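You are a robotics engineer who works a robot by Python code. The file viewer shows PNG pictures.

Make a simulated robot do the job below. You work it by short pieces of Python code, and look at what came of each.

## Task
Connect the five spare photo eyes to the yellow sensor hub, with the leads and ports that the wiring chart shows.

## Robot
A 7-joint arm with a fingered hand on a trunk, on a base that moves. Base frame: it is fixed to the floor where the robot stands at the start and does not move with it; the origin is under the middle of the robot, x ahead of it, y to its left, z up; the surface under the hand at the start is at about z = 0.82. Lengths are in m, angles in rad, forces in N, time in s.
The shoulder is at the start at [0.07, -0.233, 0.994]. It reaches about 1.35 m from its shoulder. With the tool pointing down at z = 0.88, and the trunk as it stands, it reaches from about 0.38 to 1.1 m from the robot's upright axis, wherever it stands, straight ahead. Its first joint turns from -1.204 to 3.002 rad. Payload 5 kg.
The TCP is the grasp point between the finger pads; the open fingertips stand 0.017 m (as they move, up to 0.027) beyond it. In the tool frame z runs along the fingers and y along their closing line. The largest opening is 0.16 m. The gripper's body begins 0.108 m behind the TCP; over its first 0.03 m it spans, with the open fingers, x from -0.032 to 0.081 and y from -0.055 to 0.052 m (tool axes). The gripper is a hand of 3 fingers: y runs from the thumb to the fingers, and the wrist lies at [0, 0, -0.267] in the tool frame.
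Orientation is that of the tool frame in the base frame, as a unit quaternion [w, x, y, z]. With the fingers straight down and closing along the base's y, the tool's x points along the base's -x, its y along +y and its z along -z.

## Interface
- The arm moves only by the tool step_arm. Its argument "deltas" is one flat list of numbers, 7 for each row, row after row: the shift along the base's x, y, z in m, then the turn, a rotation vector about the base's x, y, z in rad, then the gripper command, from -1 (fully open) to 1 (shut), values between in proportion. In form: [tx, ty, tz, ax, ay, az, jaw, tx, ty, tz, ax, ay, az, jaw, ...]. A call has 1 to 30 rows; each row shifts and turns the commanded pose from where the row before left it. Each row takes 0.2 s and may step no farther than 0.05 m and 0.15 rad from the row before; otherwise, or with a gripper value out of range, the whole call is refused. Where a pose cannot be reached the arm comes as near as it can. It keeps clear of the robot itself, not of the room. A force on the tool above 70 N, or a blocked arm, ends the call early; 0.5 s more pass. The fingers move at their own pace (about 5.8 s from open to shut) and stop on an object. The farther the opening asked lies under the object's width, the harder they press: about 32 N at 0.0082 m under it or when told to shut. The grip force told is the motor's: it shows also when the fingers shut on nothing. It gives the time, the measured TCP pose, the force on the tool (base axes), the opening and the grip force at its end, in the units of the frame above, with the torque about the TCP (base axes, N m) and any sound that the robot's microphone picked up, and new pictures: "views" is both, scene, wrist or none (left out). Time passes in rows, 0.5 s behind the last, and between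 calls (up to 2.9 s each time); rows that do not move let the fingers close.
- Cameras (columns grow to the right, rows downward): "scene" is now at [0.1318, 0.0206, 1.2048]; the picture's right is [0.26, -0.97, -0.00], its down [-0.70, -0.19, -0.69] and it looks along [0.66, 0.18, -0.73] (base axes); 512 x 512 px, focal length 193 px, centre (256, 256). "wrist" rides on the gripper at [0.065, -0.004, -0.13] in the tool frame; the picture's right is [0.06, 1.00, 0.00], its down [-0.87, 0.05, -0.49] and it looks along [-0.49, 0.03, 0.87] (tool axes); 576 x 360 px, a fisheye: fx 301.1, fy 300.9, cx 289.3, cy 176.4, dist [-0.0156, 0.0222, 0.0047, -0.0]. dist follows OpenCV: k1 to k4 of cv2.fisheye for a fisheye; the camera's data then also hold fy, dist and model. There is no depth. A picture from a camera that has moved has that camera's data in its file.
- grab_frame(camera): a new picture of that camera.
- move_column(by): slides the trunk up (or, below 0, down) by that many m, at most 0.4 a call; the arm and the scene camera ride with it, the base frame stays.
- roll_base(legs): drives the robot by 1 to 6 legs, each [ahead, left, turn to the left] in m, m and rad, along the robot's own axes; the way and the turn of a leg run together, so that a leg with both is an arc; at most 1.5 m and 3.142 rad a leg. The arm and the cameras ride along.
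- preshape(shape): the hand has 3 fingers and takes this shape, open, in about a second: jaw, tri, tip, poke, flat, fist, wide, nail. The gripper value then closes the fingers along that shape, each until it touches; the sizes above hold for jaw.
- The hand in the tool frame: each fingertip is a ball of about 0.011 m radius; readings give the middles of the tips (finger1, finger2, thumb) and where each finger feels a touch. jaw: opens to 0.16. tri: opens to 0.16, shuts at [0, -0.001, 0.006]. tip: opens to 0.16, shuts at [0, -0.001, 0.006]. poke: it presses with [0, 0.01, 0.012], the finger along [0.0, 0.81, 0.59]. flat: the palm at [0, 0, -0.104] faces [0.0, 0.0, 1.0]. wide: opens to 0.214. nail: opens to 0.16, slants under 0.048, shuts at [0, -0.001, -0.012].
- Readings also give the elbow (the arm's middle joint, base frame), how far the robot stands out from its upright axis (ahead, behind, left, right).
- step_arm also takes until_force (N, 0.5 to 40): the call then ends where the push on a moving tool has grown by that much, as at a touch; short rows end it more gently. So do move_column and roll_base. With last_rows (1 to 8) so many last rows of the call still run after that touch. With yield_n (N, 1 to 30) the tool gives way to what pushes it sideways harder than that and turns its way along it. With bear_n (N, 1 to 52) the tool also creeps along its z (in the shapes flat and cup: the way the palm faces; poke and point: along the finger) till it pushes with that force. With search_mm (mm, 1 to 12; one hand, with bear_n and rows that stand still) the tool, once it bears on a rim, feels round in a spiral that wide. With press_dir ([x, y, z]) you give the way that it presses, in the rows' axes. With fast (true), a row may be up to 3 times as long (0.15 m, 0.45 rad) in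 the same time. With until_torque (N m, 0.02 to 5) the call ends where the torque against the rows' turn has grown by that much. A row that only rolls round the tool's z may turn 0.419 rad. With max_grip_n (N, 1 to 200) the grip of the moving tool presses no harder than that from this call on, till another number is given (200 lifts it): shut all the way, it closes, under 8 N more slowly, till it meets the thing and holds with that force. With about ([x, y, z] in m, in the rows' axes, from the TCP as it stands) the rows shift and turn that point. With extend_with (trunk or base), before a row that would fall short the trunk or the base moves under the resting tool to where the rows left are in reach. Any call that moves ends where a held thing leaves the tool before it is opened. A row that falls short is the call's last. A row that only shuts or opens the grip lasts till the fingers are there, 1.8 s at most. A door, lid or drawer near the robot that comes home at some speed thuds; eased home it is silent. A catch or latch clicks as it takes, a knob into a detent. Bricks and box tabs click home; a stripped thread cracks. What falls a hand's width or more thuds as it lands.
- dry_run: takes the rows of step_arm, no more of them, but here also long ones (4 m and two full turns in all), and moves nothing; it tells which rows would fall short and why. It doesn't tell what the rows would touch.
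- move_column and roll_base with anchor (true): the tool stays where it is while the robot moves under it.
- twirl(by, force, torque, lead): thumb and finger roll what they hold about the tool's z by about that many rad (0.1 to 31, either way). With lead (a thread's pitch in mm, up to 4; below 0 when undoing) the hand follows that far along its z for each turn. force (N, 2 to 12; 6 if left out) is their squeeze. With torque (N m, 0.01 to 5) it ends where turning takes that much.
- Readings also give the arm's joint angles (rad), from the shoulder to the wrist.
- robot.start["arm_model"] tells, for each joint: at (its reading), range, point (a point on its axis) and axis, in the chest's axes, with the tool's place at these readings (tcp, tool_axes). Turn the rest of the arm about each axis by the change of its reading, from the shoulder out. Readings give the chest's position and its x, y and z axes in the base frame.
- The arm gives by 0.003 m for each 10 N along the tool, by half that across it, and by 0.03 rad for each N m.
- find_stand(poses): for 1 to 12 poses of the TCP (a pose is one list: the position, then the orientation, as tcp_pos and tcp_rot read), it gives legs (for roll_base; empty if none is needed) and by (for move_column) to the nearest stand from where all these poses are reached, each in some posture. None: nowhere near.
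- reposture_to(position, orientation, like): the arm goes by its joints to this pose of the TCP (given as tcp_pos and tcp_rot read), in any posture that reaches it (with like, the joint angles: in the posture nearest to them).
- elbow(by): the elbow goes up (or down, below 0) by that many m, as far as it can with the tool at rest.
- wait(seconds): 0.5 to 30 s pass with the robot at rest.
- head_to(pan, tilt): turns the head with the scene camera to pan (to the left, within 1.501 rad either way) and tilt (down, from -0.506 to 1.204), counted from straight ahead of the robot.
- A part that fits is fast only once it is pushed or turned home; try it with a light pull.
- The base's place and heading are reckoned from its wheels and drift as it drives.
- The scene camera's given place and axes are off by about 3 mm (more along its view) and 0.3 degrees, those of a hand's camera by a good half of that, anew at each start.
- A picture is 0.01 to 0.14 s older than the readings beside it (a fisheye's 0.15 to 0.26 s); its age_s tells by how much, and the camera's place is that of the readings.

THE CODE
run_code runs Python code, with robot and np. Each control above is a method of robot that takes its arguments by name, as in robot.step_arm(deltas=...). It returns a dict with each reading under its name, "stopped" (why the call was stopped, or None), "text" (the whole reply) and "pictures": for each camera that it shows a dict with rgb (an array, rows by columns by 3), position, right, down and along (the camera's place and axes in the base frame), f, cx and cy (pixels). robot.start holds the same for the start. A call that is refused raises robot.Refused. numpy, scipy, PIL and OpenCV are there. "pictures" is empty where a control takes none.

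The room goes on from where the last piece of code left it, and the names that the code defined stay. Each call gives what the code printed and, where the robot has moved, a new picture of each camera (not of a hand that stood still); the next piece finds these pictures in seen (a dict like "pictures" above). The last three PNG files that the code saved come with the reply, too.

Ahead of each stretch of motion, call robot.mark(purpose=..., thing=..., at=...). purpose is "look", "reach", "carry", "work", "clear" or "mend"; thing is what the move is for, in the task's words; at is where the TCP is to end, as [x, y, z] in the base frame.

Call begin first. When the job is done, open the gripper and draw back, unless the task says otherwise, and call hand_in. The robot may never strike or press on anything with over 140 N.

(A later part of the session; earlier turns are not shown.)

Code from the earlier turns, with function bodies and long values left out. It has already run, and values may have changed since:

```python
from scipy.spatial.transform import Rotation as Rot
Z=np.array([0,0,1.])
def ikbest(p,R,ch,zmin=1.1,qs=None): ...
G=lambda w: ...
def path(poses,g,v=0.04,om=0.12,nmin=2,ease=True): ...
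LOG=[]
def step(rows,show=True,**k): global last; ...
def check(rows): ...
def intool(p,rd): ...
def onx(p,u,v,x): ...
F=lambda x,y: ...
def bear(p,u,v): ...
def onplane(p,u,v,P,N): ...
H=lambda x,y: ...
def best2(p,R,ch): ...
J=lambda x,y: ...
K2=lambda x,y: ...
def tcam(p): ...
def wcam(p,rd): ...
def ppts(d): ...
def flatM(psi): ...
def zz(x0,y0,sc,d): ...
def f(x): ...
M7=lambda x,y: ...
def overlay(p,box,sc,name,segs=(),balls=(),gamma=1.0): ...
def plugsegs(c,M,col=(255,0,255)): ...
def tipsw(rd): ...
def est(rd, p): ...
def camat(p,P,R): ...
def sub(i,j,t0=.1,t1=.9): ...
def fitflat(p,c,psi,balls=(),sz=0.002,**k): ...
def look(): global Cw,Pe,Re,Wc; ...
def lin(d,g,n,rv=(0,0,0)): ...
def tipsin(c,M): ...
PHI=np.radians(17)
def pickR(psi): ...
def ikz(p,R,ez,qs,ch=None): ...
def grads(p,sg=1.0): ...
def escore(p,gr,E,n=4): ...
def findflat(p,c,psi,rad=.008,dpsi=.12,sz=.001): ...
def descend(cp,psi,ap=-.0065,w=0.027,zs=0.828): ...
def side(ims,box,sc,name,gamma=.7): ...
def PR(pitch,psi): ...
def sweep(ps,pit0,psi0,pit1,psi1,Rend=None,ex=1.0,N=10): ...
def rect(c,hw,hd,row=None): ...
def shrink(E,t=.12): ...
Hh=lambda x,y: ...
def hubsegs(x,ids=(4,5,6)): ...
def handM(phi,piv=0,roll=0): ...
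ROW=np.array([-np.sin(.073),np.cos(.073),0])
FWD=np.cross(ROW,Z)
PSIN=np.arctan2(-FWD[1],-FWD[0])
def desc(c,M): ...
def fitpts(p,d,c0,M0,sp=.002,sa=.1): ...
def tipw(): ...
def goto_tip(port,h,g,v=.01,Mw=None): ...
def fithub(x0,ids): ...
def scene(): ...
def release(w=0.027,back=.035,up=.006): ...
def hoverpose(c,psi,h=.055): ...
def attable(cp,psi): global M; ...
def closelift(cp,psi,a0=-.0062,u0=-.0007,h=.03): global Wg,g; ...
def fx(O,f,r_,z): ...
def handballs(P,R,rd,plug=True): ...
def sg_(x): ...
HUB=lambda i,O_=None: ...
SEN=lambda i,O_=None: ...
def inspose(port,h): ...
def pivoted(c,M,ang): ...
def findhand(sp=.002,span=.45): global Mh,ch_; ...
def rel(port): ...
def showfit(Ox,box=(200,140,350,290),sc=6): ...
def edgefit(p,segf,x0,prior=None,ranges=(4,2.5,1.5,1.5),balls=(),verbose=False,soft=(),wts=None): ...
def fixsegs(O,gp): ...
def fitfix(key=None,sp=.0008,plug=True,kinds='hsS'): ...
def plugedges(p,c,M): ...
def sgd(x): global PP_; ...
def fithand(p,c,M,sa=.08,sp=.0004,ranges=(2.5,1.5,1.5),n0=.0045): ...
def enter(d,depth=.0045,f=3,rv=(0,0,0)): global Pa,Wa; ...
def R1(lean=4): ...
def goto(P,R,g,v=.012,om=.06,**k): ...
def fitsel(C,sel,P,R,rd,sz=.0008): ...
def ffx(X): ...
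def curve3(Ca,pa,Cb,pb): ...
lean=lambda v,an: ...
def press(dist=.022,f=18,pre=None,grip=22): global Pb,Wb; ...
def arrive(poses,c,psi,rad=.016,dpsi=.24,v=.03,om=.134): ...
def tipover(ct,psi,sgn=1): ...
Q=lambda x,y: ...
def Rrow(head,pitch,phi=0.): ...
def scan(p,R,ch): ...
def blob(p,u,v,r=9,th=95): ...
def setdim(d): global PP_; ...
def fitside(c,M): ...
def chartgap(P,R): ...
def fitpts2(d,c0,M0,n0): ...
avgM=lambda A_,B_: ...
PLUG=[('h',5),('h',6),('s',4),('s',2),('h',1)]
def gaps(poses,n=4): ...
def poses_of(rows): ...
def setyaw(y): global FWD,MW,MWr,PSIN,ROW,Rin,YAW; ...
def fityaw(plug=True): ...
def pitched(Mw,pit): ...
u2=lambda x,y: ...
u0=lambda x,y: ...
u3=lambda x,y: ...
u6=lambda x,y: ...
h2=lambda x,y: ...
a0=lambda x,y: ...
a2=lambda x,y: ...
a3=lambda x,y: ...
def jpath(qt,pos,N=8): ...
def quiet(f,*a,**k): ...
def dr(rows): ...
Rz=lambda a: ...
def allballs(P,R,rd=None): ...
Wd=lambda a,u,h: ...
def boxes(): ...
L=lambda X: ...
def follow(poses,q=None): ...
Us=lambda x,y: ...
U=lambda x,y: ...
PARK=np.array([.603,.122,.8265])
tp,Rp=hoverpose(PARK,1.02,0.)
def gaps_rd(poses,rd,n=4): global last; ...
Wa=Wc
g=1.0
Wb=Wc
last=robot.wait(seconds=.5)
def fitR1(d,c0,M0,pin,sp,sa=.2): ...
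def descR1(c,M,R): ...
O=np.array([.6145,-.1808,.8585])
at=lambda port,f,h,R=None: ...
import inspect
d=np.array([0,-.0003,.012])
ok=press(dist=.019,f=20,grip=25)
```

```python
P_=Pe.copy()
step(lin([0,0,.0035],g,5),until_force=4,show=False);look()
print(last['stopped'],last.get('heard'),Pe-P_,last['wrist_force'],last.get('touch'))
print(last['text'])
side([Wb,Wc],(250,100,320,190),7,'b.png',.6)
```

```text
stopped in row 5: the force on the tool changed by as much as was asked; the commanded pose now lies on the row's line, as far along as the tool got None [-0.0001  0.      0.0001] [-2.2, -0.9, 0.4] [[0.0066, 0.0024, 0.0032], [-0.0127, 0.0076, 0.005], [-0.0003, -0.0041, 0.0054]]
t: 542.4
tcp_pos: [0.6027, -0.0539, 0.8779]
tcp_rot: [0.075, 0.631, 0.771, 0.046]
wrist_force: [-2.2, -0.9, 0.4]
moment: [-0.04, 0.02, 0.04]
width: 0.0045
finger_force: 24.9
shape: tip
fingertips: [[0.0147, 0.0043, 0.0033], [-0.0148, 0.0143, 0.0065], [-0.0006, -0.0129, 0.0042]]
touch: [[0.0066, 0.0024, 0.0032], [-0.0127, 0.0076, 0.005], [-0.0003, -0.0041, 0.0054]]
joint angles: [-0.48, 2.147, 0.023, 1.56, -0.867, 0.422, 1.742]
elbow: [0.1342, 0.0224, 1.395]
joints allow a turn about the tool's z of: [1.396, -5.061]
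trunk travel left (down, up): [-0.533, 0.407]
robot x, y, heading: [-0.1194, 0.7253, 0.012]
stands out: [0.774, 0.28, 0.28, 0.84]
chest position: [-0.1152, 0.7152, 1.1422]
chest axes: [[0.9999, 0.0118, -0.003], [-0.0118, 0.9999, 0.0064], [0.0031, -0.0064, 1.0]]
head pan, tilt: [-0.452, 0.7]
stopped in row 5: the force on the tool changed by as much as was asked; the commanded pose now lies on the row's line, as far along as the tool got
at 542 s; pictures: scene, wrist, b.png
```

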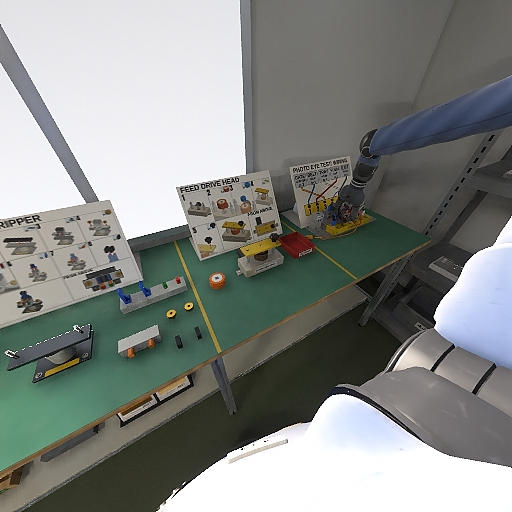

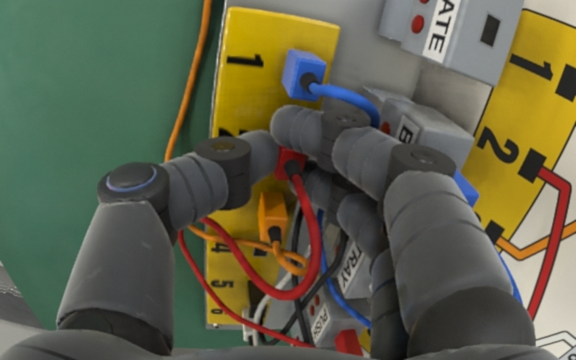

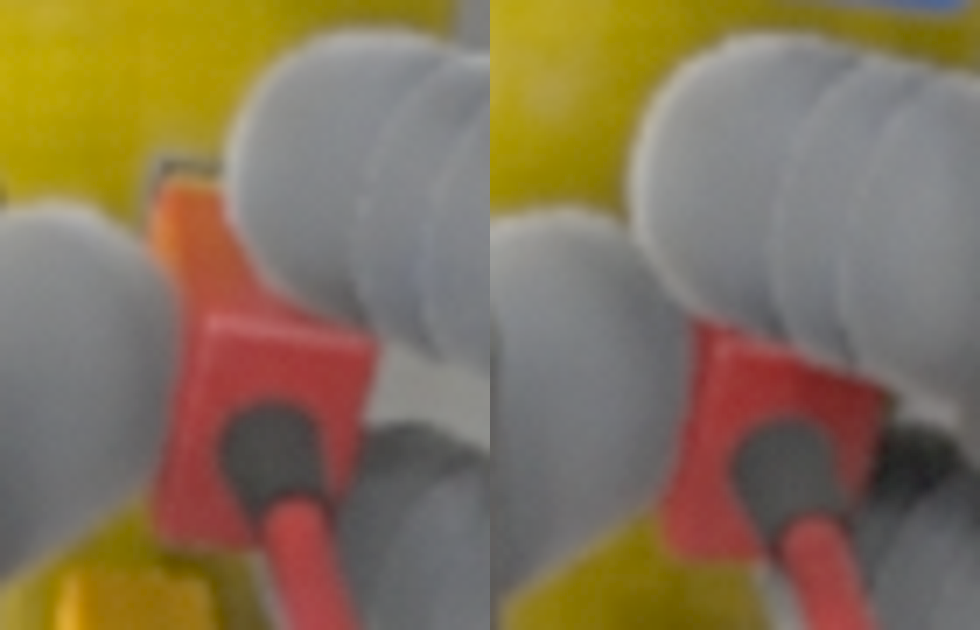

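```python
PLUG.append(('h',2))
print(PARK,tp,Rp,PSIN,FWD,ROW,Re)
```

```text
[0.603  0.122  0.8265] [0.5975 0.1098 0.82  ] [[-0.2514 -0.9679 -0.    ]
 [-0.9679  0.2514 -0.    ]
 [ 0.      0.     -1.    ]] -3.0625926535897934 [0.9969 0.0789 0.    ] [-0.0789  0.9969  0.    ] [[-0.194   0.9655  0.1739]
 [ 0.9793  0.201  -0.0236]
 [-0.0577  0.1657 -0.9845]]
at 542 s; pictures: none, as the robot has not moved
```

```python
robot.mark(purpose='clear',thing='red lead plug in hub port 2',at=list(Pe+Z*.06-FWD*.012))
g=G(.017)
rows=lin([0,0,0],g,2)+lin(Z*.004-FWD*.001,g,1)+lin(Z*.016-FWD*.003,g,2)+lin(Z*.04-FWD*.008,g,3)
step(rows,show=False);look();print(last['stopped'],Pe,last['width'],last['wrist_force'],last.get('touch'),last.get('heard'))
```

```text
None [ 0.592  -0.0552  0.9389] 0.0152 [0.4, -0.3, 0.6] None None
at 545 s; pictures: scene, wrist
```

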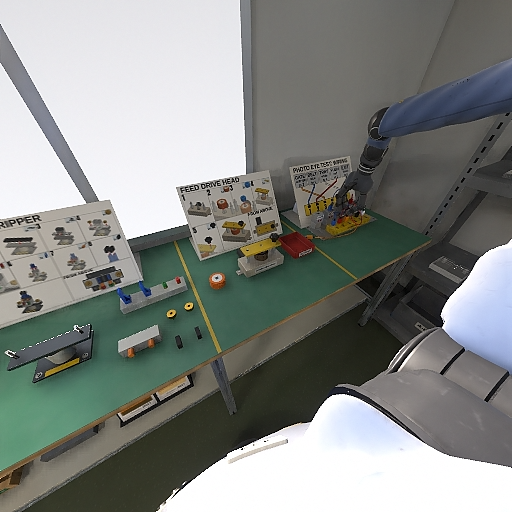

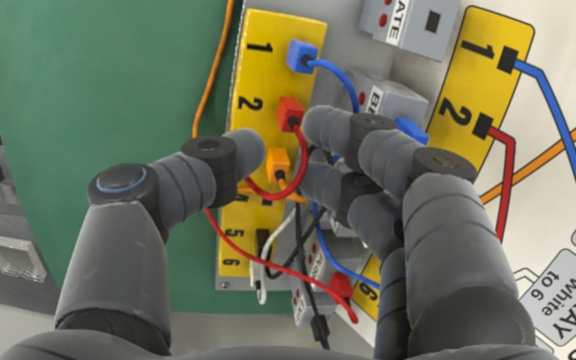

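```python
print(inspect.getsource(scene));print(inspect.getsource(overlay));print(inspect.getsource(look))
S_=scene()
print(PHI)
tgt,R=hoverpose(PARK,1.1,.04);print(tgt,R)
# current psi
for ps in np.arange(-2.4,-1.2,.1):print(round(ps,2),Rot.from_matrix(pickR(ps)@Re.T).magnitude().round(2),end='; ')
```

```text
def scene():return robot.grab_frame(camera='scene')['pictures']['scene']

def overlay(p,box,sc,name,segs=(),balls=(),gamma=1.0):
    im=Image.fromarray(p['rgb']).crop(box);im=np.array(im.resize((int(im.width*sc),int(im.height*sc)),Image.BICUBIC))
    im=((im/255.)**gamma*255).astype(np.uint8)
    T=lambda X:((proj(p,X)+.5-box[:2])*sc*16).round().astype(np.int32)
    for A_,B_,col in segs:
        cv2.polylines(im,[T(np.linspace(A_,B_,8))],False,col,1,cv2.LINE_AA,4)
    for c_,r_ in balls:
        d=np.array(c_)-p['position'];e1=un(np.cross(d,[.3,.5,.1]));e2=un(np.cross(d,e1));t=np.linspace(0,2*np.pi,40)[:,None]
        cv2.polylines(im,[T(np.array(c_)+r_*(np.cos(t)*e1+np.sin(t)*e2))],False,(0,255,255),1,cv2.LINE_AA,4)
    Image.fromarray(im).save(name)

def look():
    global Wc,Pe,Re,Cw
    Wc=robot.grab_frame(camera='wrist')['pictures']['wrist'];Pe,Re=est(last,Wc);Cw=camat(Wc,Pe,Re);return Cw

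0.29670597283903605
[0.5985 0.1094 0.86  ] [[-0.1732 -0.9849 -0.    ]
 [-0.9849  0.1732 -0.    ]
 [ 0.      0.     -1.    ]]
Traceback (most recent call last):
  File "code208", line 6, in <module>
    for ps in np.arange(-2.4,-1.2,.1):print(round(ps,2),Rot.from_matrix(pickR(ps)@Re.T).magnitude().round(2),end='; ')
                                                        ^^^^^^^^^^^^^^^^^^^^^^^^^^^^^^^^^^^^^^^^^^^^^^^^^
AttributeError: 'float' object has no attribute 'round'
at 545 s; pictures: none, as the robot has not moved
```

```python
pss=np.arange(-3.1,3.1,.02);ms=[Rot.from_matrix(pickR(ps)@Re.T).magnitude() for ps in pss];psn=pss[int(np.argmin(ms))];print(psn,min(ms))
overlay(S_,(280,195,380,265),10,'a.png',plugsegs(PARK,flatM(1.1)),gamma=.8)
```

```text
-1.6599999999999988 0.17631435059158998
at 545 s; pictures: a.png
```

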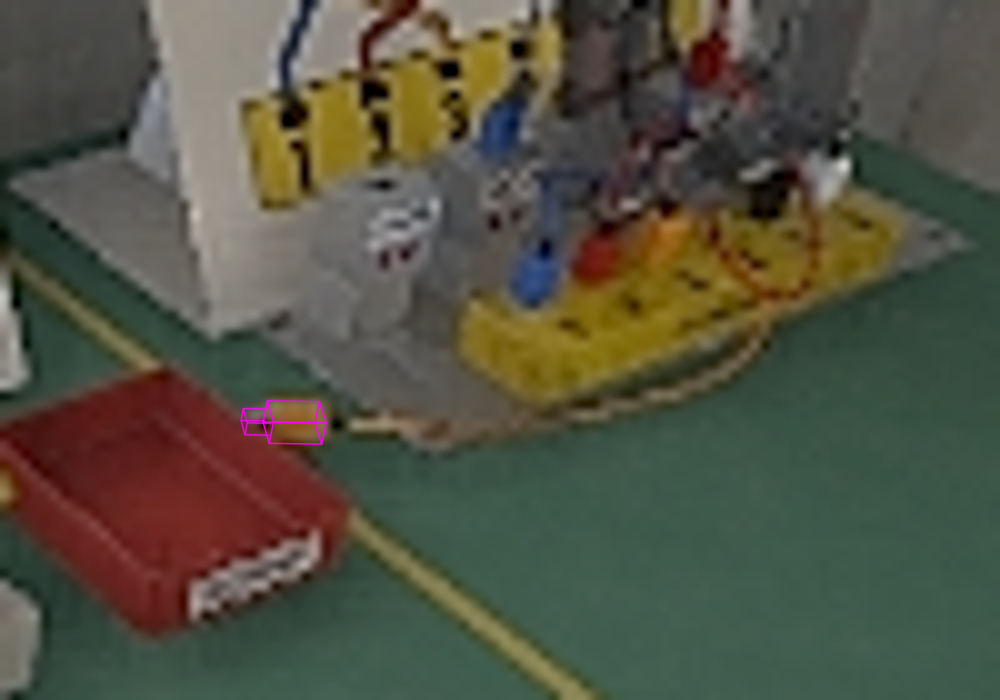

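```python
robot.mark(purpose='reach',thing='free plug of the orange lead',at=[float(tgt[0]),float(tgt[1]),.82])
poses=[(np.array([.572,-.03,.968]),pickR(-1.15)),(np.array([.56,.04,.975]),pickR(-.1)),(np.array([.567,.098,.955]),pickR(.9))]
g=G(.027)
rows=path(poses,g,v=.03,om=.134);print(len(rows),dr(rows));gaps(poses_of(rows))
if check(rows):
    step(rows,show=False);print(last['stopped'],last['joint angles'])
    last=robot.preshape(shape='nail');look();print(last['stopped'],last['shape'],last['width'],Pe)
```

```text
21 every row is in reach
[('booth2', (0.0312, 0, 15)), ('booth1', (0.0323, 0, 0)), ('boots1', (0.0385, 0, 20)), ('booth3', (0.04, 0, 15))]
None [-0.414, 2.368, 0.031, 1.766, -0.915, 0.604, -0.593]
None nail 0.1503 [0.5662 0.0992 0.9556]
at 551 s; pictures: scene, wrist
```

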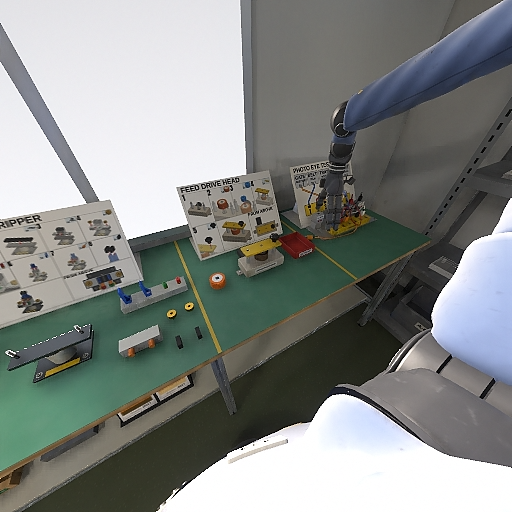

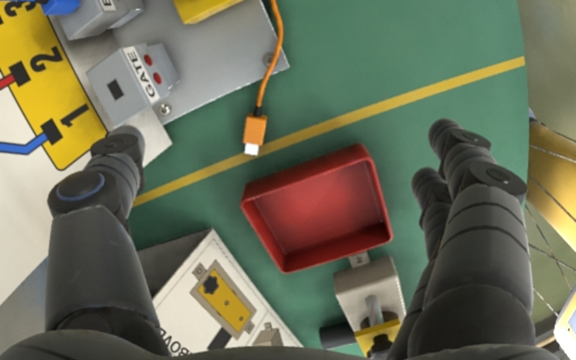

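```python
cp,psi=findflat(Cw,PARK,1.1,rad=.006,dpsi=.15);print(cp,psi)
tgt,R=hoverpose(cp,psi,.04)
mid=np.array([tgt[0]-.008,tgt[1]-.001,.92])
rows=path([(mid,R)],G(.027),v=.0032,om=.134,ease=False);print(len(rows))
step(rows,show=False);print(last['width'])
cp,psi=arrive([(tgt,R)],cp,psi,.006,.16,v=.012)
```

```text
n 22 rms 0.28
[0.6036 0.1213 0.8266] 1.0565371734643707
14
0.0292
8
None [0.5977 0.1081 0.8588] 0.0292 [-0.607, 2.33, 0.12, 1.724, -0.853, 0.501, -0.705]
n 31 rms 0.31
[0.6031 0.121  0.8249] 1.0675139247816599
at 556 s; pictures: scene, wrist, b.png
```

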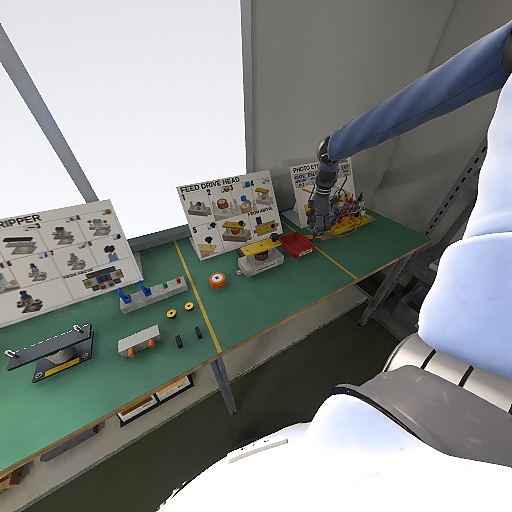

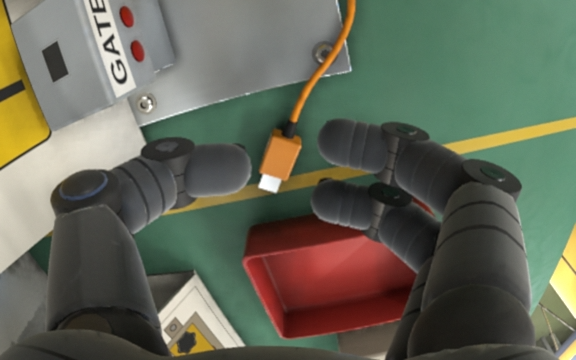

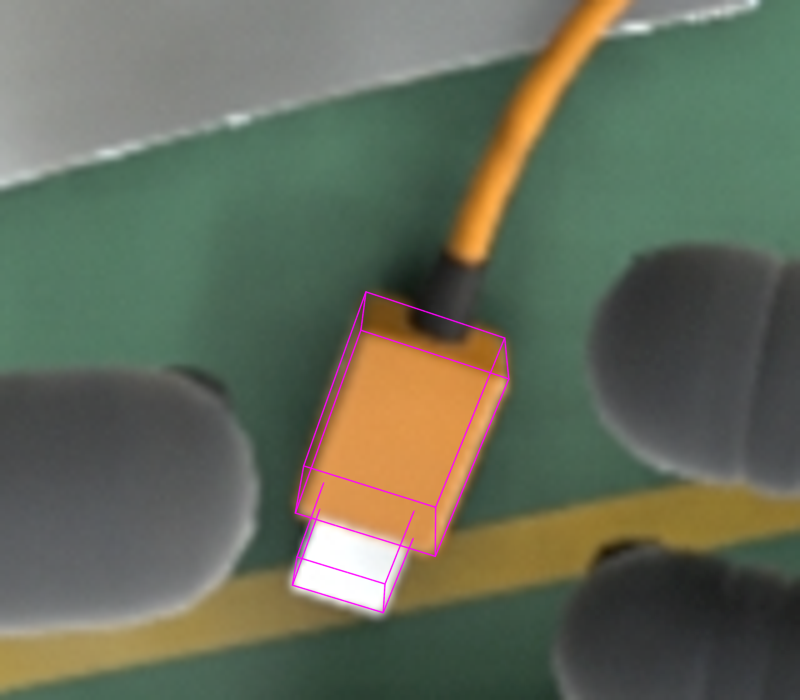

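```python
descend(cp,psi,ap=-.0062,zs=.826)
cp,psi=attable(cp,psi)
```

```text
t: 560.2
tcp_pos: [0.5983, 0.1068, 0.8187]
tcp_rot: [0.002, -0.629, 0.777, 0.0]
wrist_force: [0.1, -0.1, 0.3]
moment: [0.02, -0.01, 0.0]
width: 0.0258
finger_force: 8.9
fingertips: [[0.0151, 0.0223, -0.0133], [-0.0146, 0.0224, -0.0137], [-0.0004, -0.023, -0.0137]]
joint angles: [-0.665, 2.313, 0.127, 1.728, -0.812, 0.449, -0.698]
elbow: [0.2252, 0.0841, 1.4198]
joints allow a turn about the tool's z of: [3.84, -2.443]
chest position: [-0.1157, 0.7172, 1.1417]
stopped in row 10: the force on the tool changed by as much as was asked; the commanded pose now lies on the row's line, as far along as the tool got
n 39 rms 0.23
[0.5981 0.1073 0.8181] [0.6029 0.1208 0.8253] 1.0727724107983714
[[-0.035  -0.0149  0.006 ]
 [-0.0066 -0.0234  0.0065]
 [-0.0073  0.0241  0.0066]]
at 560 s; pictures: scene, wrist, a.png
```

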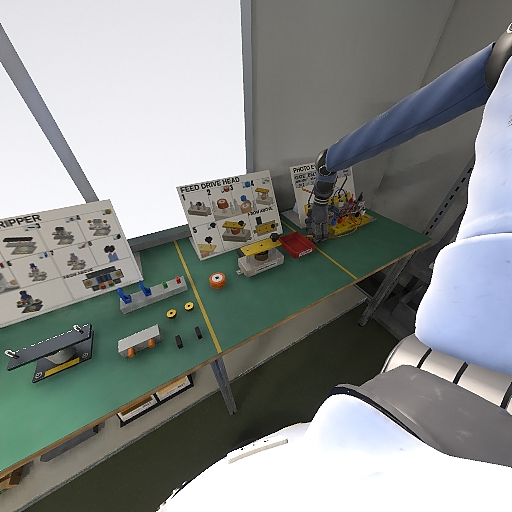

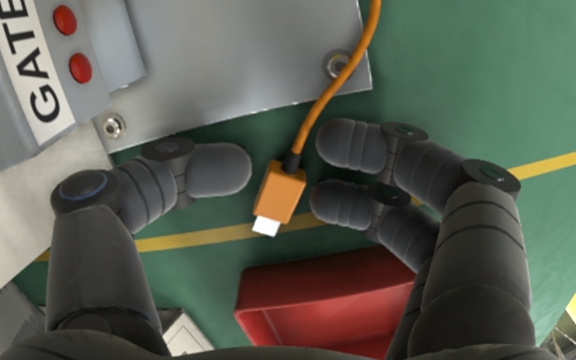

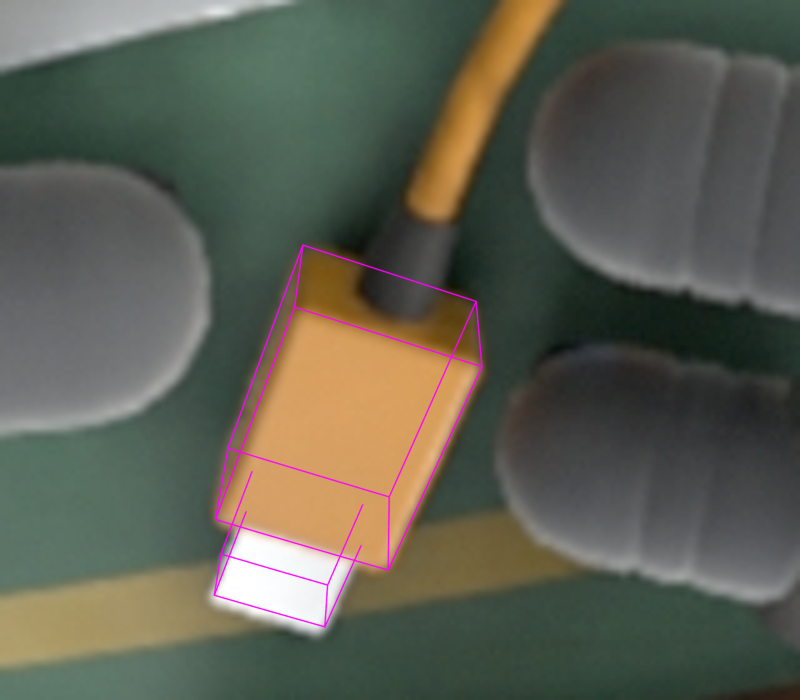

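```python
robot.mark(purpose='carry',thing='free plug of the orange lead',at=[.598,.107,.85])
closelift(cp,psi)
ch_,Mh=np.array([-.0143,-.0033,-.007]),handM(np.radians(13),-.03);findhand(sp=.0004,span=.2)
```

```text
shift [-0.0006  0.0011  0.    ]
0.012 6.1
None 0.0113 5.8 [None, [-0.0132, 0.0078, -0.0113], [-0.0027, -0.0077, -0.0134]]
n 29 rms 0.38
c [-0.0129 -0.003  -0.008 ] tip [-0.037  -0.009  -0.0079] yaw 14.1 pivot 0.2 roll 0.2
  tips in plug [-0.0309 -0.011   0.0036 -0.0028 -0.0191  0.0046 -0.0095  0.0187  0.0064] touch [array([-0.0023, -0.0105,  0.0033]), array([-0.0087,  0.0071,  0.0054])]
at 564 s; pictures: scene, wrist, a.png
```

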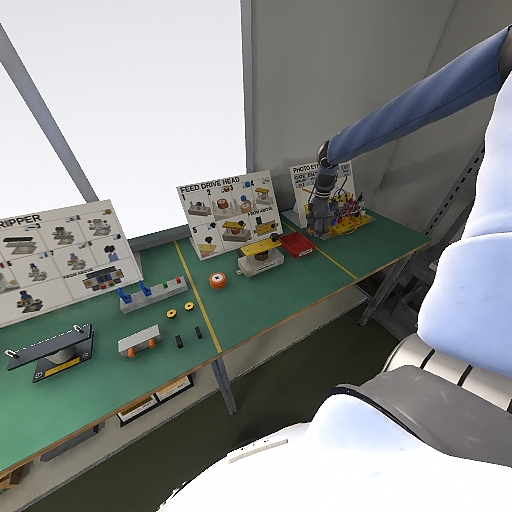

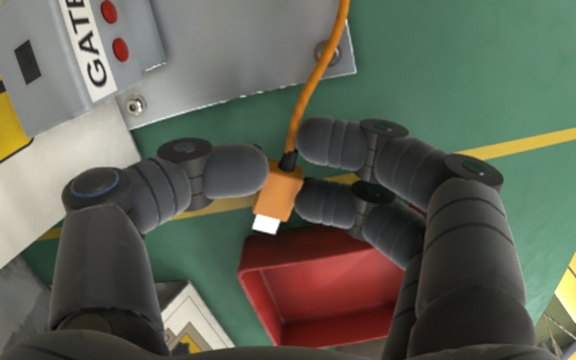

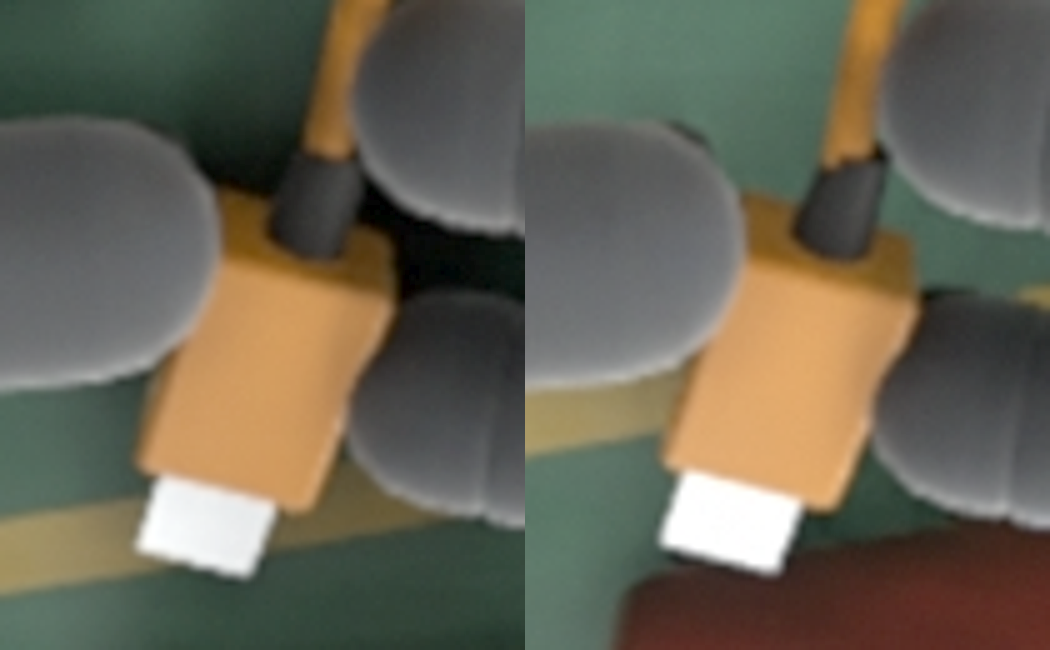

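```python
g=G(.002);cO,MO,WO=ch_.copy(),Mh.copy(),Wc
OG=np.array([0.6165,-0.181,0.8585]);print(O,SEN(0),SEN(0,OG))
tgt,Rh=inspose(SEN(0,OG),.022);Rh4=Rot.from_rotvec(ROW*.1).as_matrix()@Rh
poses=sweep([[.58,.095,.895],[.565,.075,.945],tgt-FWD*.025+ROW*.01],0,psi,np.pi/2-.1,PSIN+2*np.pi,Rend=Rh4@Rz(.05))
rows=path(poses,g,v=.02,om=.1);print(len(rows),dr(rows));gaps(poses_of(rows))
for P_,R_ in poses_of(rows)[::3]:print(P_,P_+R_@(ch_+Mh[:,0]*.0249),P_+R_@[0,0,-.267])
rows2=path(poses+[(tgt,Rh)],g,v=.02,om=.1);print(dr(rows2))
```

```text
[ 0.6145 -0.1808  0.8585] [0.6661 0.0369 0.9017] [0.6681 0.0367 0.9017]
27 every row is in reach
[('tray', (0.0134, 0, 20)), ('sen0', (0.0215, 0, 40)), ('bench', (0.0274, 0, 0)), ('boots1', (0.0389, 26, 20))]
[0.5968 0.1103 0.8475] [0.6125 0.145  0.8558] [0.5918 0.1099 1.1145]
[0.5919 0.1064 0.8608] [0.5991 0.1433 0.8706] [0.5529 0.1007 1.1248]
[0.5854 0.1006 0.8789] [0.5813 0.1383 0.8876] [0.4996 0.089  1.1315]
[0.5791 0.0942 0.8976] [0.5649 0.1302 0.9014] [0.4492 0.0771 1.1302]
[0.5719 0.0873 0.9187] [0.5504 0.1195 0.9146] [0.402  0.0655 1.1235]
[0.566  0.0796 0.9381] [0.541  0.106  0.9244] [0.3617 0.054  1.1081]
[0.5678 0.0706 0.9495] [0.5436 0.0899 0.9261] [0.3356 0.0448 1.0787]
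[0.5961 0.0599 0.9576] [0.5762 0.0711 0.9261] [0.3439 0.0354 1.0416]
[0.6373 0.0489 0.9614] [0.6235 0.0519 0.9251] [0.3742 0.0269 1.0014]
would fall short: row 27 (row 27: joint 5, 7 at its end (1 is at the shoulder); short by 0.009 m and 0.052 rad; another posture of the arm reaches the last pose; with extend_with the robot looks for a place from which the rows are in reach)
at 564 s; pictures: scene, wrist
```

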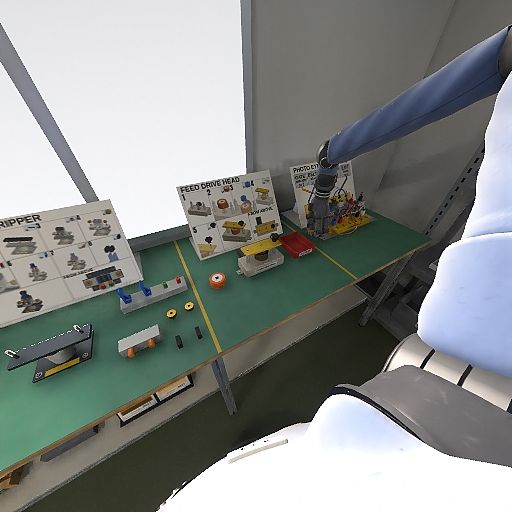

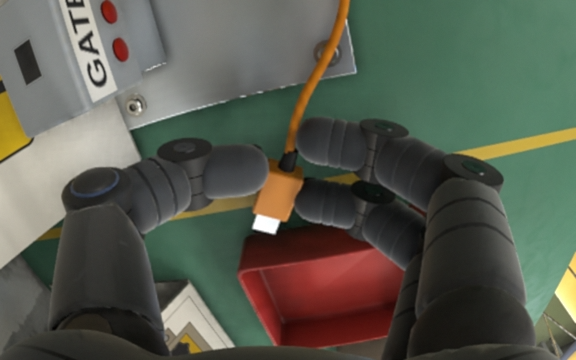

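```python
am=robot.start['arm_model']
print(am if not isinstance(am,dict) else am.keys())
print([j['range'] for j in am['joints']] if isinstance(am,dict) and 'joints' in am else '')
for L in LOG:
    p=L.get('tcp_pos')
    if p and abs(p[0]-.66)<.035 and abs(p[1]-.04)<.02 and p[2]<.98:print(L['t'],p,L['tcp_rot'],L['joint angles'],L.get('chest position'))
print(Rot.from_matrix(Rh).as_quat()[[3,0,1,2]])
```

```text
dict_keys(['at', 'range', 'point', 'axis', 'slides', 'tcp', 'tool_axes'])

498.6 [0.6493, 0.0472, 0.9613] [0.031, 0.748, 0.109, 0.654] [-0.627, 2.351, -0.684, 1.944, 1.225, -0.421, -3.016] [-0.1164, 0.7183, 1.1424]
500.0 [0.6762, 0.038, 0.946] [0.045, 0.737, 0.127, 0.662] [-0.74, 2.368, -0.637, 1.861, 1.285, -0.463, -3.023] [-0.1163, 0.7181, 1.1424]
503.2 [0.6769, 0.0374, 0.9377] [0.045, 0.738, 0.126, 0.662] [-0.778, 2.381, -0.635, 1.85, 1.312, -0.48, -3.021] [-0.1165, 0.7182, 1.142]
504.9 [0.6766, 0.0394, 0.9332] [0.044, 0.737, 0.126, 0.662] [-0.801, 2.388, -0.635, 1.843, 1.332, -0.49, -3.021] [-0.1158, 0.7182, 1.1423]
519.7 [0.6672, 0.0377, 0.9328] [0.04, 0.677, 0.733, 0.047] [-0.593, 2.29, 0.178, 1.517, -0.908, 0.557, 1.981] [-0.1157, 0.7176, 1.1436]
522.2 [0.6671, 0.0374, 0.9298] [0.041, 0.677, 0.733, 0.047] [-0.597, 2.288, 0.178, 1.517, -0.904, 0.555, 1.981] [-0.1156, 0.7177, 1.1436]
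524.3 [0.6668, 0.0369, 0.9576] [0.041, 0.677, 0.733, 0.047] [-0.567, 2.304, 0.175, 1.504, -0.932, 0.586, 1.967] [-0.1157, 0.7179, 1.1436]
[0.0578 0.699  0.1159 0.7033]
at 564 s; pictures: none, as the robot has not moved
```

```python
ch0=np.array(last['chest position'])
qf,e=follow(poses_of(rows));print(qf,e)
Pin,_=inspose(SEN(0,OG),-.012)
for dz in(-.3,-.2,-.1,0,.1,.2):
  for dx,dy in((0,0),(0,-.15),(0,-.3),(-.1,0),(.1,0)):
    ch=ch0+[dx,dy,dz];q,e,m,el=ikbest(Pin,Rh,ch,zmin=.9,qs=qf);print(dz,dx,dy,q.round(2),round(e,4),round(m,2),el.round(2))
```

```text
[-0.7957  2.4698 -0.7347  1.9136  1.4461 -0.5418 -2.982 ] 0.009881362703980823
-0.3 0 0 [-0.06  2.36 -0.65  1.95  0.77 -0.26 -2.86] 0.0015 0.14 [0.01 0.07 1.22]
-0.3 0 -0.15 [-0.05  2.37 -0.44  2.18  0.61 -0.5  -2.92] 0.0032 0.08 [ 0.01 -0.07  1.23]
-0.3 0 -0.3 [-0.15  2.29 -0.06  2.33  0.3  -0.78 -2.88] 0.0038 0.12 [ 0.05 -0.24  1.2 ]
-0.3 -0.1 0 [-0.25  2.32 -0.41  1.77  0.66 -0.27 -2.79] 0.0008 0.21 [-0.02  0.06  1.19]
-0.3 0.1 0 [ 0.12  2.41 -0.88  2.1   0.86 -0.21 -2.94] 0.0029 0.06 [0.04 0.09 1.24]
-0.2 0 0 [-0.34  2.39 -0.7   1.94  1.08 -0.38 -2.94] 0.0032 0.06 [0.12 0.08 1.3 ]
-0.2 0 -0.15 [-0.42  2.57 -0.58  2.17  1.12 -0.63 -3.  ] 0.0246 0.0 [0.17 0.01 1.35]
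-0.2 0 -0.3 [-0.41  2.57 -0.27  2.33  0.85 -0.88 -3.  ] 0.0526 0.0 [ 0.18 -0.13  1.35]
-0.2 -0.1 0 [-0.46  2.35 -0.46  1.76  0.89 -0.39 -2.84] 0.0013 0.16 [0.06 0.07 1.27]
-0.2 0.1 0 [-0.34  2.49 -0.95  2.07  1.35 -0.36 -3.  ] 0.0236 0.0 [0.22 0.12 1.33]
-0.1 0 0 [-0.67  2.43 -0.69  1.88  1.36 -0.51 -3.  ] 0.0162 0.0 [0.23 0.1  1.34]
-0.1 0 -0.15 [-0.63  2.57 -0.56  2.11  1.23 -0.66 -3.  ] 0.1162 0.0 [0.25 0.01 1.39]
-0.1 0 -0.3 [-0.58  2.57 -0.23  2.3   0.89 -0.93 -3.  ] 0.1584 0.0 [ 0.24 -0.13  1.41]
-0.1 -0.1 0 [-0.71  2.36 -0.45  1.72  1.1  -0.49 -2.9 ] 0.0024 0.1 [0.14 0.08 1.31]
-0.1 0.1 0 [-0.57  2.45 -0.9   2.01  1.47 -0.4  -3.  ] 0.1127 0.0 [0.3  0.1  1.37]
0 0 0 [-0.91  2.42 -0.63  1.79  1.47 -0.58 -3.  ] 0.0729 0.0 [0.3  0.1  1.36]
0 0 -0.15 [-0.85  2.57 -0.52  2.02  1.34 -0.71 -3.  ] 0.1887 0.0 [0.33 0.02 1.42]
0 0 -0.3 [-0.77  2.57 -0.18  2.23  0.93 -0.96 -3.  ] 0.2486 0.0 [ 0.31 -0.12  1.45]
0 -0.1 0 [-0.95  2.35 -0.38  1.64  1.23 -0.56 -2.96] 0.0049 0.04 [0.19 0.08 1.33]
0 0.1 0 [-0.74  2.36 -0.79  1.92  1.47 -0.41 -3.  ] 0.1919 0.0 [0.33 0.07 1.4 ]
0.1 0 0 [-1.11  2.36 -0.49  1.67  1.47 -0.6  -3.  ] 0.1202 0.0 [0.32 0.08 1.38]
0.1 0 -0.15 [-1.09  2.57 -0.46  1.9   1.43 -0.76 -3.  ] 0.2385 0.0 [0.38 0.02 1.42]
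0.1 0 -0.3 [-0.98  2.57 -0.13  2.13  0.98 -0.97 -3.  ] 0.3194 0.0 [ 0.37 -0.12  1.47]
0.1 -0.1 0 [-1.15  2.3  -0.24  1.54  1.26 -0.57 -3.  ] 0.0312 0.0 [0.21 0.06 1.35]
0.1 0.1 0 [-0.96  2.27 -0.63  1.79  1.47 -0.42 -3.  ] 0.2479 0.0 [0.36 0.04 1.41]
0.2 0 0 [-1.15  2.22 -0.32  1.64  1.27 -0.48 -3.  ] 0.2174 0.0 [0.28 0.03 1.44]
0.2 0 -0.15 [-1.15  2.5  -0.34  1.87  1.27 -0.75 -3.  ] 0.3075 0.0 [ 0.37 -0.01  1.49]
0.2 0 -0.3 [-1.15  2.57 -0.09  2.02  1.02 -0.96 -3.  ] 0.3708 0.0 [ 0.4  -0.12  1.5 ]
0.2 -0.1 0 [-1.15  2.2  -0.13  1.57  1.04 -0.47 -3.  ] 0.2135 0.0 [0.17 0.03 1.44]
0.2 0.1 0 [-1.15  2.2  -0.48  1.69  1.45 -0.41 -3.  ] 0.289 0.0 [0.36 0.02 1.44]
at 564 s; pictures: none, as the robot has not moved
```

```python
for L in LOG:
    if 't' in L and L.get('finger_force',0)>3 and L['tcp_pos'][2]>.9 and L['width']<.014:print(L['t'],L['tcp_pos'],L['width'],L['finger_force'],L['joint angles'][4:],L.get('heard'))
```

```text
58.2 [0.5243, -0.184, 0.9781] 0.012 6.0 [-0.456, 0.0, 1.391] None
60.7 [0.6051, -0.1895, 0.9408] 0.012 5.9 [-0.422, 0.227, 2.0] None
62.3 [0.6155, -0.1838, 0.9024] 0.012 5.7 [-0.539, 0.185, 1.997] None
95.1 [0.6876, -0.265, 0.9628] 0.0092 6.1 [0.747, 0.208, 2.988] None
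100.2 [0.694, -0.2675, 0.9445] 0.0092 6.2 [0.55, 0.155, 2.965] None
102.8 [0.6938, -0.2669, 0.9371] 0.0092 5.4 [0.557, 0.157, 2.964] None
106.4 [0.6945, -0.267, 0.9272] 0.0073 18.3 [0.565, 0.164, 2.965] snap
107.6 [0.6945, -0.267, 0.9272] 0.0073 17.4 [0.562, 0.164, 2.965] None
109.0 [0.6944, -0.2671, 0.9277] 0.007 18.0 [0.569, 0.161, 2.962] None
110.1 [0.694, -0.2668, 0.9278] 0.0071 18.0 [0.574, 0.161, 2.962] None
133.6 [0.6484, -0.1179, 1.0168] 0.0115 6.2 [0.637, -0.084, 2.688] None
134.8 [0.6787, -0.1171, 0.9871] 0.0115 5.9 [0.724, -0.059, 2.77] None
137.0 [0.6826, -0.1156, 0.9464] 0.0115 5.9 [0.742, -0.038, 2.765] None
140.1 [0.6831, -0.116, 0.9375] 0.0115 6.0 [0.67, -0.054, 2.772] None
141.9 [0.6821, -0.1171, 0.9338] 0.0099 11.7 [0.672, -0.051, 2.772] None
155.8 [0.6731, -0.1163, 0.9304] 0.0081 14.0 [-1.424, -0.024, 1.62] None
158.5 [0.6729, -0.1142, 0.9633] 0.008 14.4 [-1.438, 0.012, 1.635] None
165.1 [0.5801, -0.239, 0.9236] 0.0071 13.9 [-1.312, 0.143, 1.452] None
165.9 [0.5899, -0.23, 0.9174] 0.0071 13.9 [-1.316, 0.157, 1.461] None
167.3 [0.6135, -0.2275, 0.9052] 0.0072 13.9 [-1.295, 0.18, 1.452] None
231.7 [0.6669, -0.1262, 0.9728] 0.0052 6.6 [-0.007, -1.812, -2.733] None
233.0 [0.6738, -0.1239, 0.9456] 0.0052 7.7 [-0.127, -1.812, -2.585] None
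237.2 [0.6732, -0.125, 0.936] 0.0052 6.6 [-0.127, -1.803, -2.574] None
241.1 [0.6739, -0.1242, 0.926] 0.003 22.4 [-0.133, -1.798, -2.557] snap
242.6 [0.6732, -0.1244, 0.9256] 0.0031 21.9 [-0.136, -1.801, -2.552] None
267.4 [0.6073, -0.0169, 0.9162] 0.0103 6.2 [1.115, -0.082, 2.862] None
315.1 [0.6358, -0.0026, 1.0089] 0.0044 7.0 [-1.468, -1.218, -1.154] None
317.9 [0.6698, -0.0458, 0.9522] 0.0044 7.6 [-1.431, -1.134, -1.098] None
318.7 [0.6691, -0.0505, 0.9436] 0.0044 6.5 [-1.424, -1.145, -1.121] None
321.4 [0.6699, -0.0505, 0.9373] 0.0043 6.6 [-1.405, -1.192, -1.166] None
322.6 [0.6708, -0.0484, 0.9378] 0.0043 6.7 [-1.415, -1.196, -1.154] None
326.1 [0.6712, -0.0484, 0.9274] 0.0019 22.2 [-1.391, -1.189, -1.168] snap
327.6 [0.6712, -0.0481, 0.9278] 0.0019 21.7 [-1.403, -1.196, -1.157] None
361.7 [0.6316, 0.3784, 1.3092] 0.0098 9.3 [-1.073, -0.826, -1.958] None
382.6 [0.3769, 0.0505, 1.0475] 0.0099 8.5 [1.035, 0.096, -2.951] None
385.7 [0.4026, -0.1295, 0.9345] 0.0097 9.5 [1.206, 0.147, -2.709] None
390.3 [0.6078, -0.0994, 0.9136] 0.0097 9.3 [0.775, 0.382, -3.047] None
392.7 [0.6153, -0.0968, 0.9006] 0.0097 8.8 [0.817, 0.377, -3.007] None
440.3 [0.5805, -0.2126, 0.9838] 0.0107 6.4 [-0.99, 0.161, 1.826] None
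443.4 [0.6932, -0.1856, 0.9514] 0.0107 6.4 [-0.937, -0.023, 1.868] None
447.5 [0.6947, -0.1873, 0.936] 0.0107 6.0 [-0.927, -0.009, 1.843] None
451.7 [0.6945, -0.1872, 0.9253] 0.0075 22.0 [-0.923, -0.003, 1.833] snap
453.2 [0.695, -0.1855, 0.927] 0.0072 19.4 [-0.922, -0.003, 1.833] None
498.6 [0.6493, 0.0472, 0.9613] 0.0117 6.3 [1.225, -0.421, -3.016] None
500.0 [0.6762, 0.038, 0.946] 0.0117 6.3 [1.285, -0.463, -3.023] None
503.2 [0.6769, 0.0374, 0.9377] 0.0117 6.6 [1.312, -0.48, -3.021] None
504.9 [0.6766, 0.0394, 0.9332] 0.0097 12.1 [1.332, -0.49, -3.021] None
522.2 [0.6671, 0.0374, 0.9298] 0.0066 9.8 [-0.904, 0.555, 1.981] None
524.3 [0.6668, 0.0369, 0.9576] 0.0046 9.8 [-0.932, 0.586, 1.967] None
528.9 [0.5558, -0.0578, 0.9079] 0.0049 9.4 [-0.92, 0.412, 1.726] None
531.4 [0.6025, -0.0536, 0.9059] 0.0047 9.6 [-0.888, 0.456, 1.737] None
at 564 s; pictures: none, as the robot has not moved
```

```python
robot.mark(purpose='carry',thing='orange lead plug to photo eye GATE',at=[float(x) for x in tgt])
step(rows,show=False);look();print(last['stopped'],Pe,last['width'],last['finger_force'],last['wrist_force'],last['joint angles'],last.get('touch'))
side([WO,Wc],(235,135,325,245),7,'b.png')
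```

```text
None [0.6502 0.044  0.9631] 0.0112 5.6 [-0.3, -0.3, -0.3] [-0.74, 2.419, -0.716, 1.927, 1.395, -0.506, -3.018] [None, [-0.013, 0.0075, -0.0118], [-0.0023, -0.0075, -0.012]]
at 571 s; pictures: scene, wrist, b.png
```

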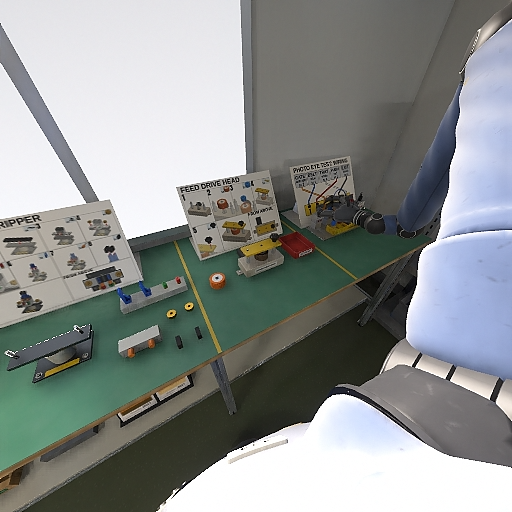

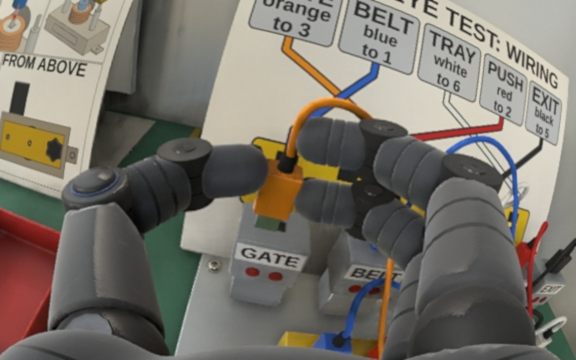

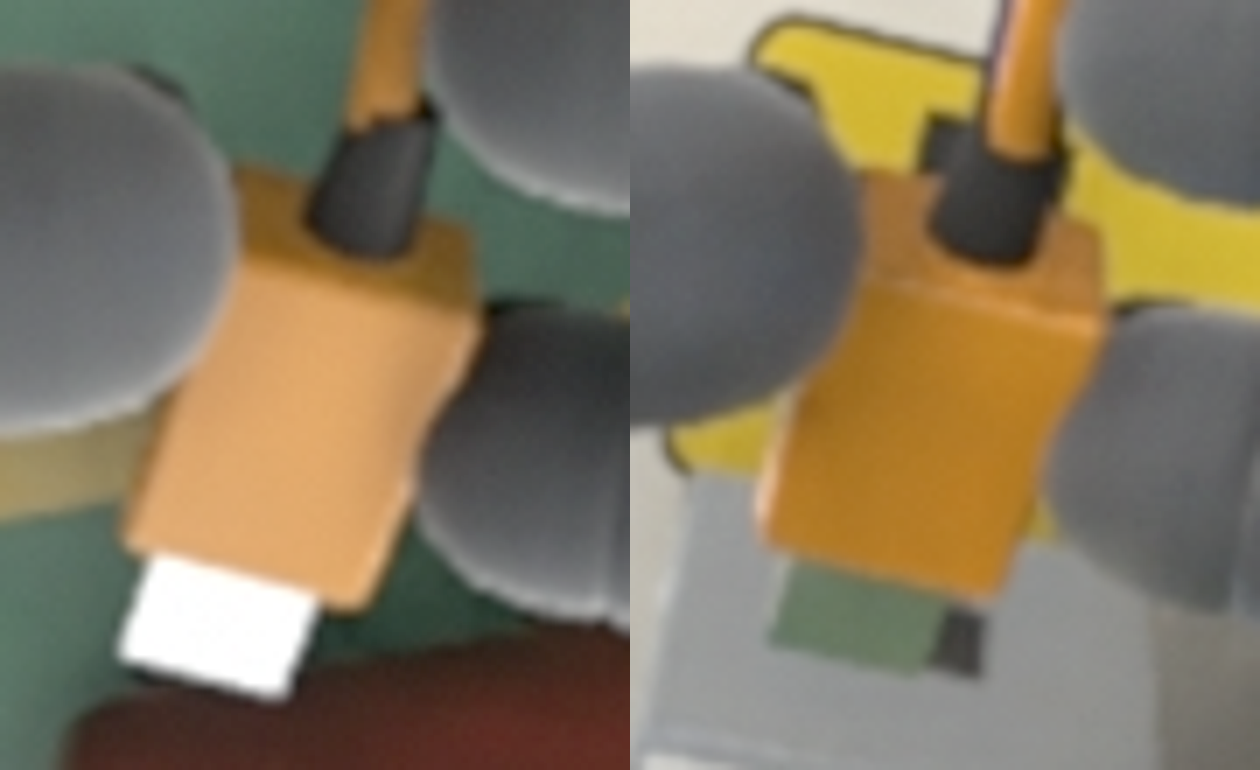

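```python
c1,M1=fitpts2(zz(235,135,7,dict(Frt=(124,550),Flt=(362,612),Blt=(482,322),Blb=(472,228),Trt=(117,660),Tlt=(287,700))),cO,MO,.0045)
ch_,Mh=fitpts2(zz(235,135,7,dict(Frt=(135,543),Flt=(367,597),Blt=(475,333),Blb=(470,228),Trt=(138,643),Tlt=(295,680))),cO,MO,.0045)
Ox=fitfix(('s',0),sp=.0015);print(Ox)
d=rel(SEN(0,Ox));showfit(Ox,(200,140,350,310),6)
tgt,Rh=inspose(SEN(0,Ox),.006)
rows=path([(tgt+Z*.006-FWD*.002,Rh),(tgt,Rh)],g,v=.008,om=.04);print(dr(rows),dr(rows+lin([0,0,-.025],g,3)))
```

```text
res [-0.8  0.3  0.5  0.3  0.1 -0.3  0.2  0.1  0.9 -0.1 -0.8 -0.3]
res [-1.3  0.7  0.6  0.9  0.  -0.2  0.5 -0.4  0.1 -0.3 -0.  -0.6]
n 16 rms 0.35
O [ 0.6158 -0.1807  0.8593]
[ 0.6158 -0.1807  0.8593]
tip-port fwd,row,up [-0.0251  0.0087  0.0228] tilt fwd,row [-0.1  0.8]
every row is in reach every row is in reach
at 571 s; pictures: scene, wrist, a.png
```

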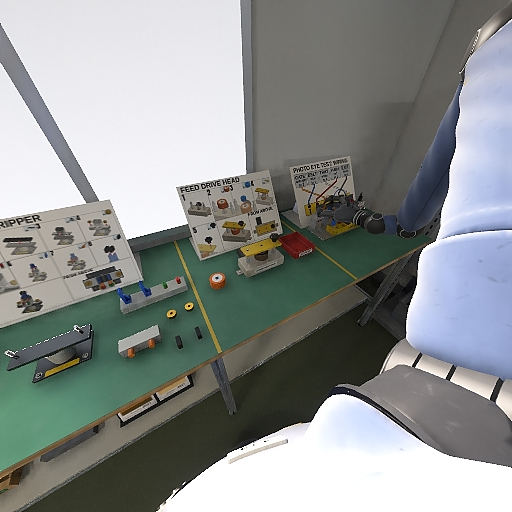

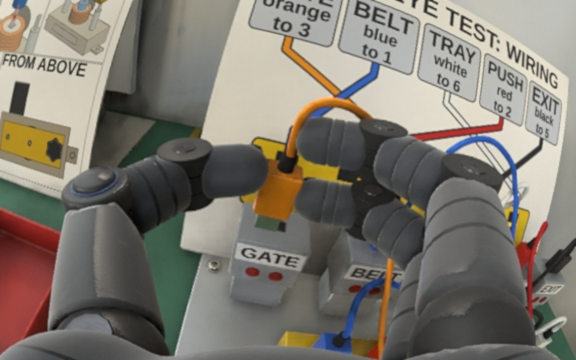

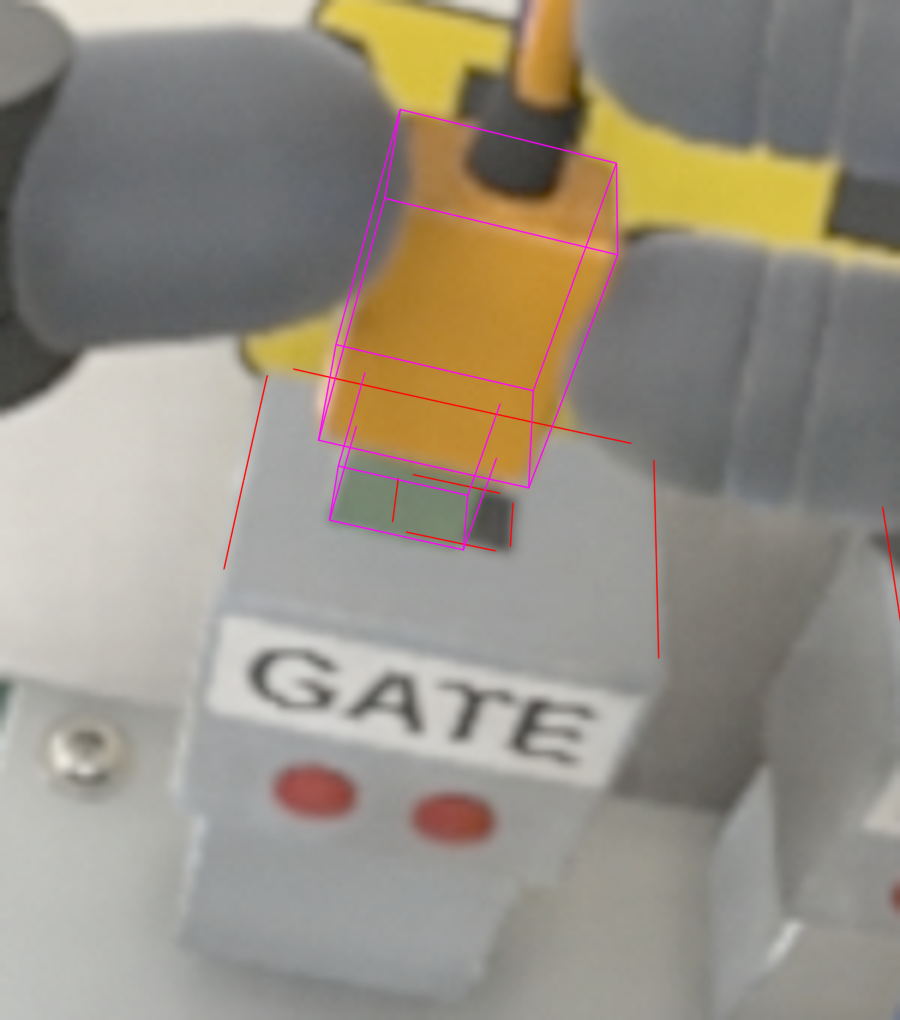

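```python
W1=Wc
last=robot.move_column(by=-.15,anchor=True);LOG.append(last);look()
print(last['stopped'],Pe,last['joint angles'],last['chest position'],last['width'],last['wrist_force'])
Ox=fitfix(('s',0),sp=.0015);d=rel(SEN(0,Ox))
side([W1,Wc],(235,135,325,245),7,'b.png')
tgt,Rh=inspose(SEN(0,Ox),.006)
rows=path([(tgt+Z*.006-FWD*.002,Rh),(tgt,Rh)],g,v=.008,om=.04);print(dr(rows),dr(rows+lin([0,0,-.025],g,3)))
```

```text
None [0.6503 0.0445 0.9636] [-0.457, 2.569, -0.841, 1.984, 1.237, -0.424, -2.803] [-0.1165, 0.7169, 0.9913] 0.0112 [-0.1, 0.6, -0.2]
n 18 rms 0.33
O [ 0.6155 -0.1798  0.8587]
tip-port fwd,row,up [-0.0245  0.0083  0.0239] tilt fwd,row [0.2 0.9]
every row is in reach every row is in reach
at 573 s; pictures: scene, wrist, b.png
```

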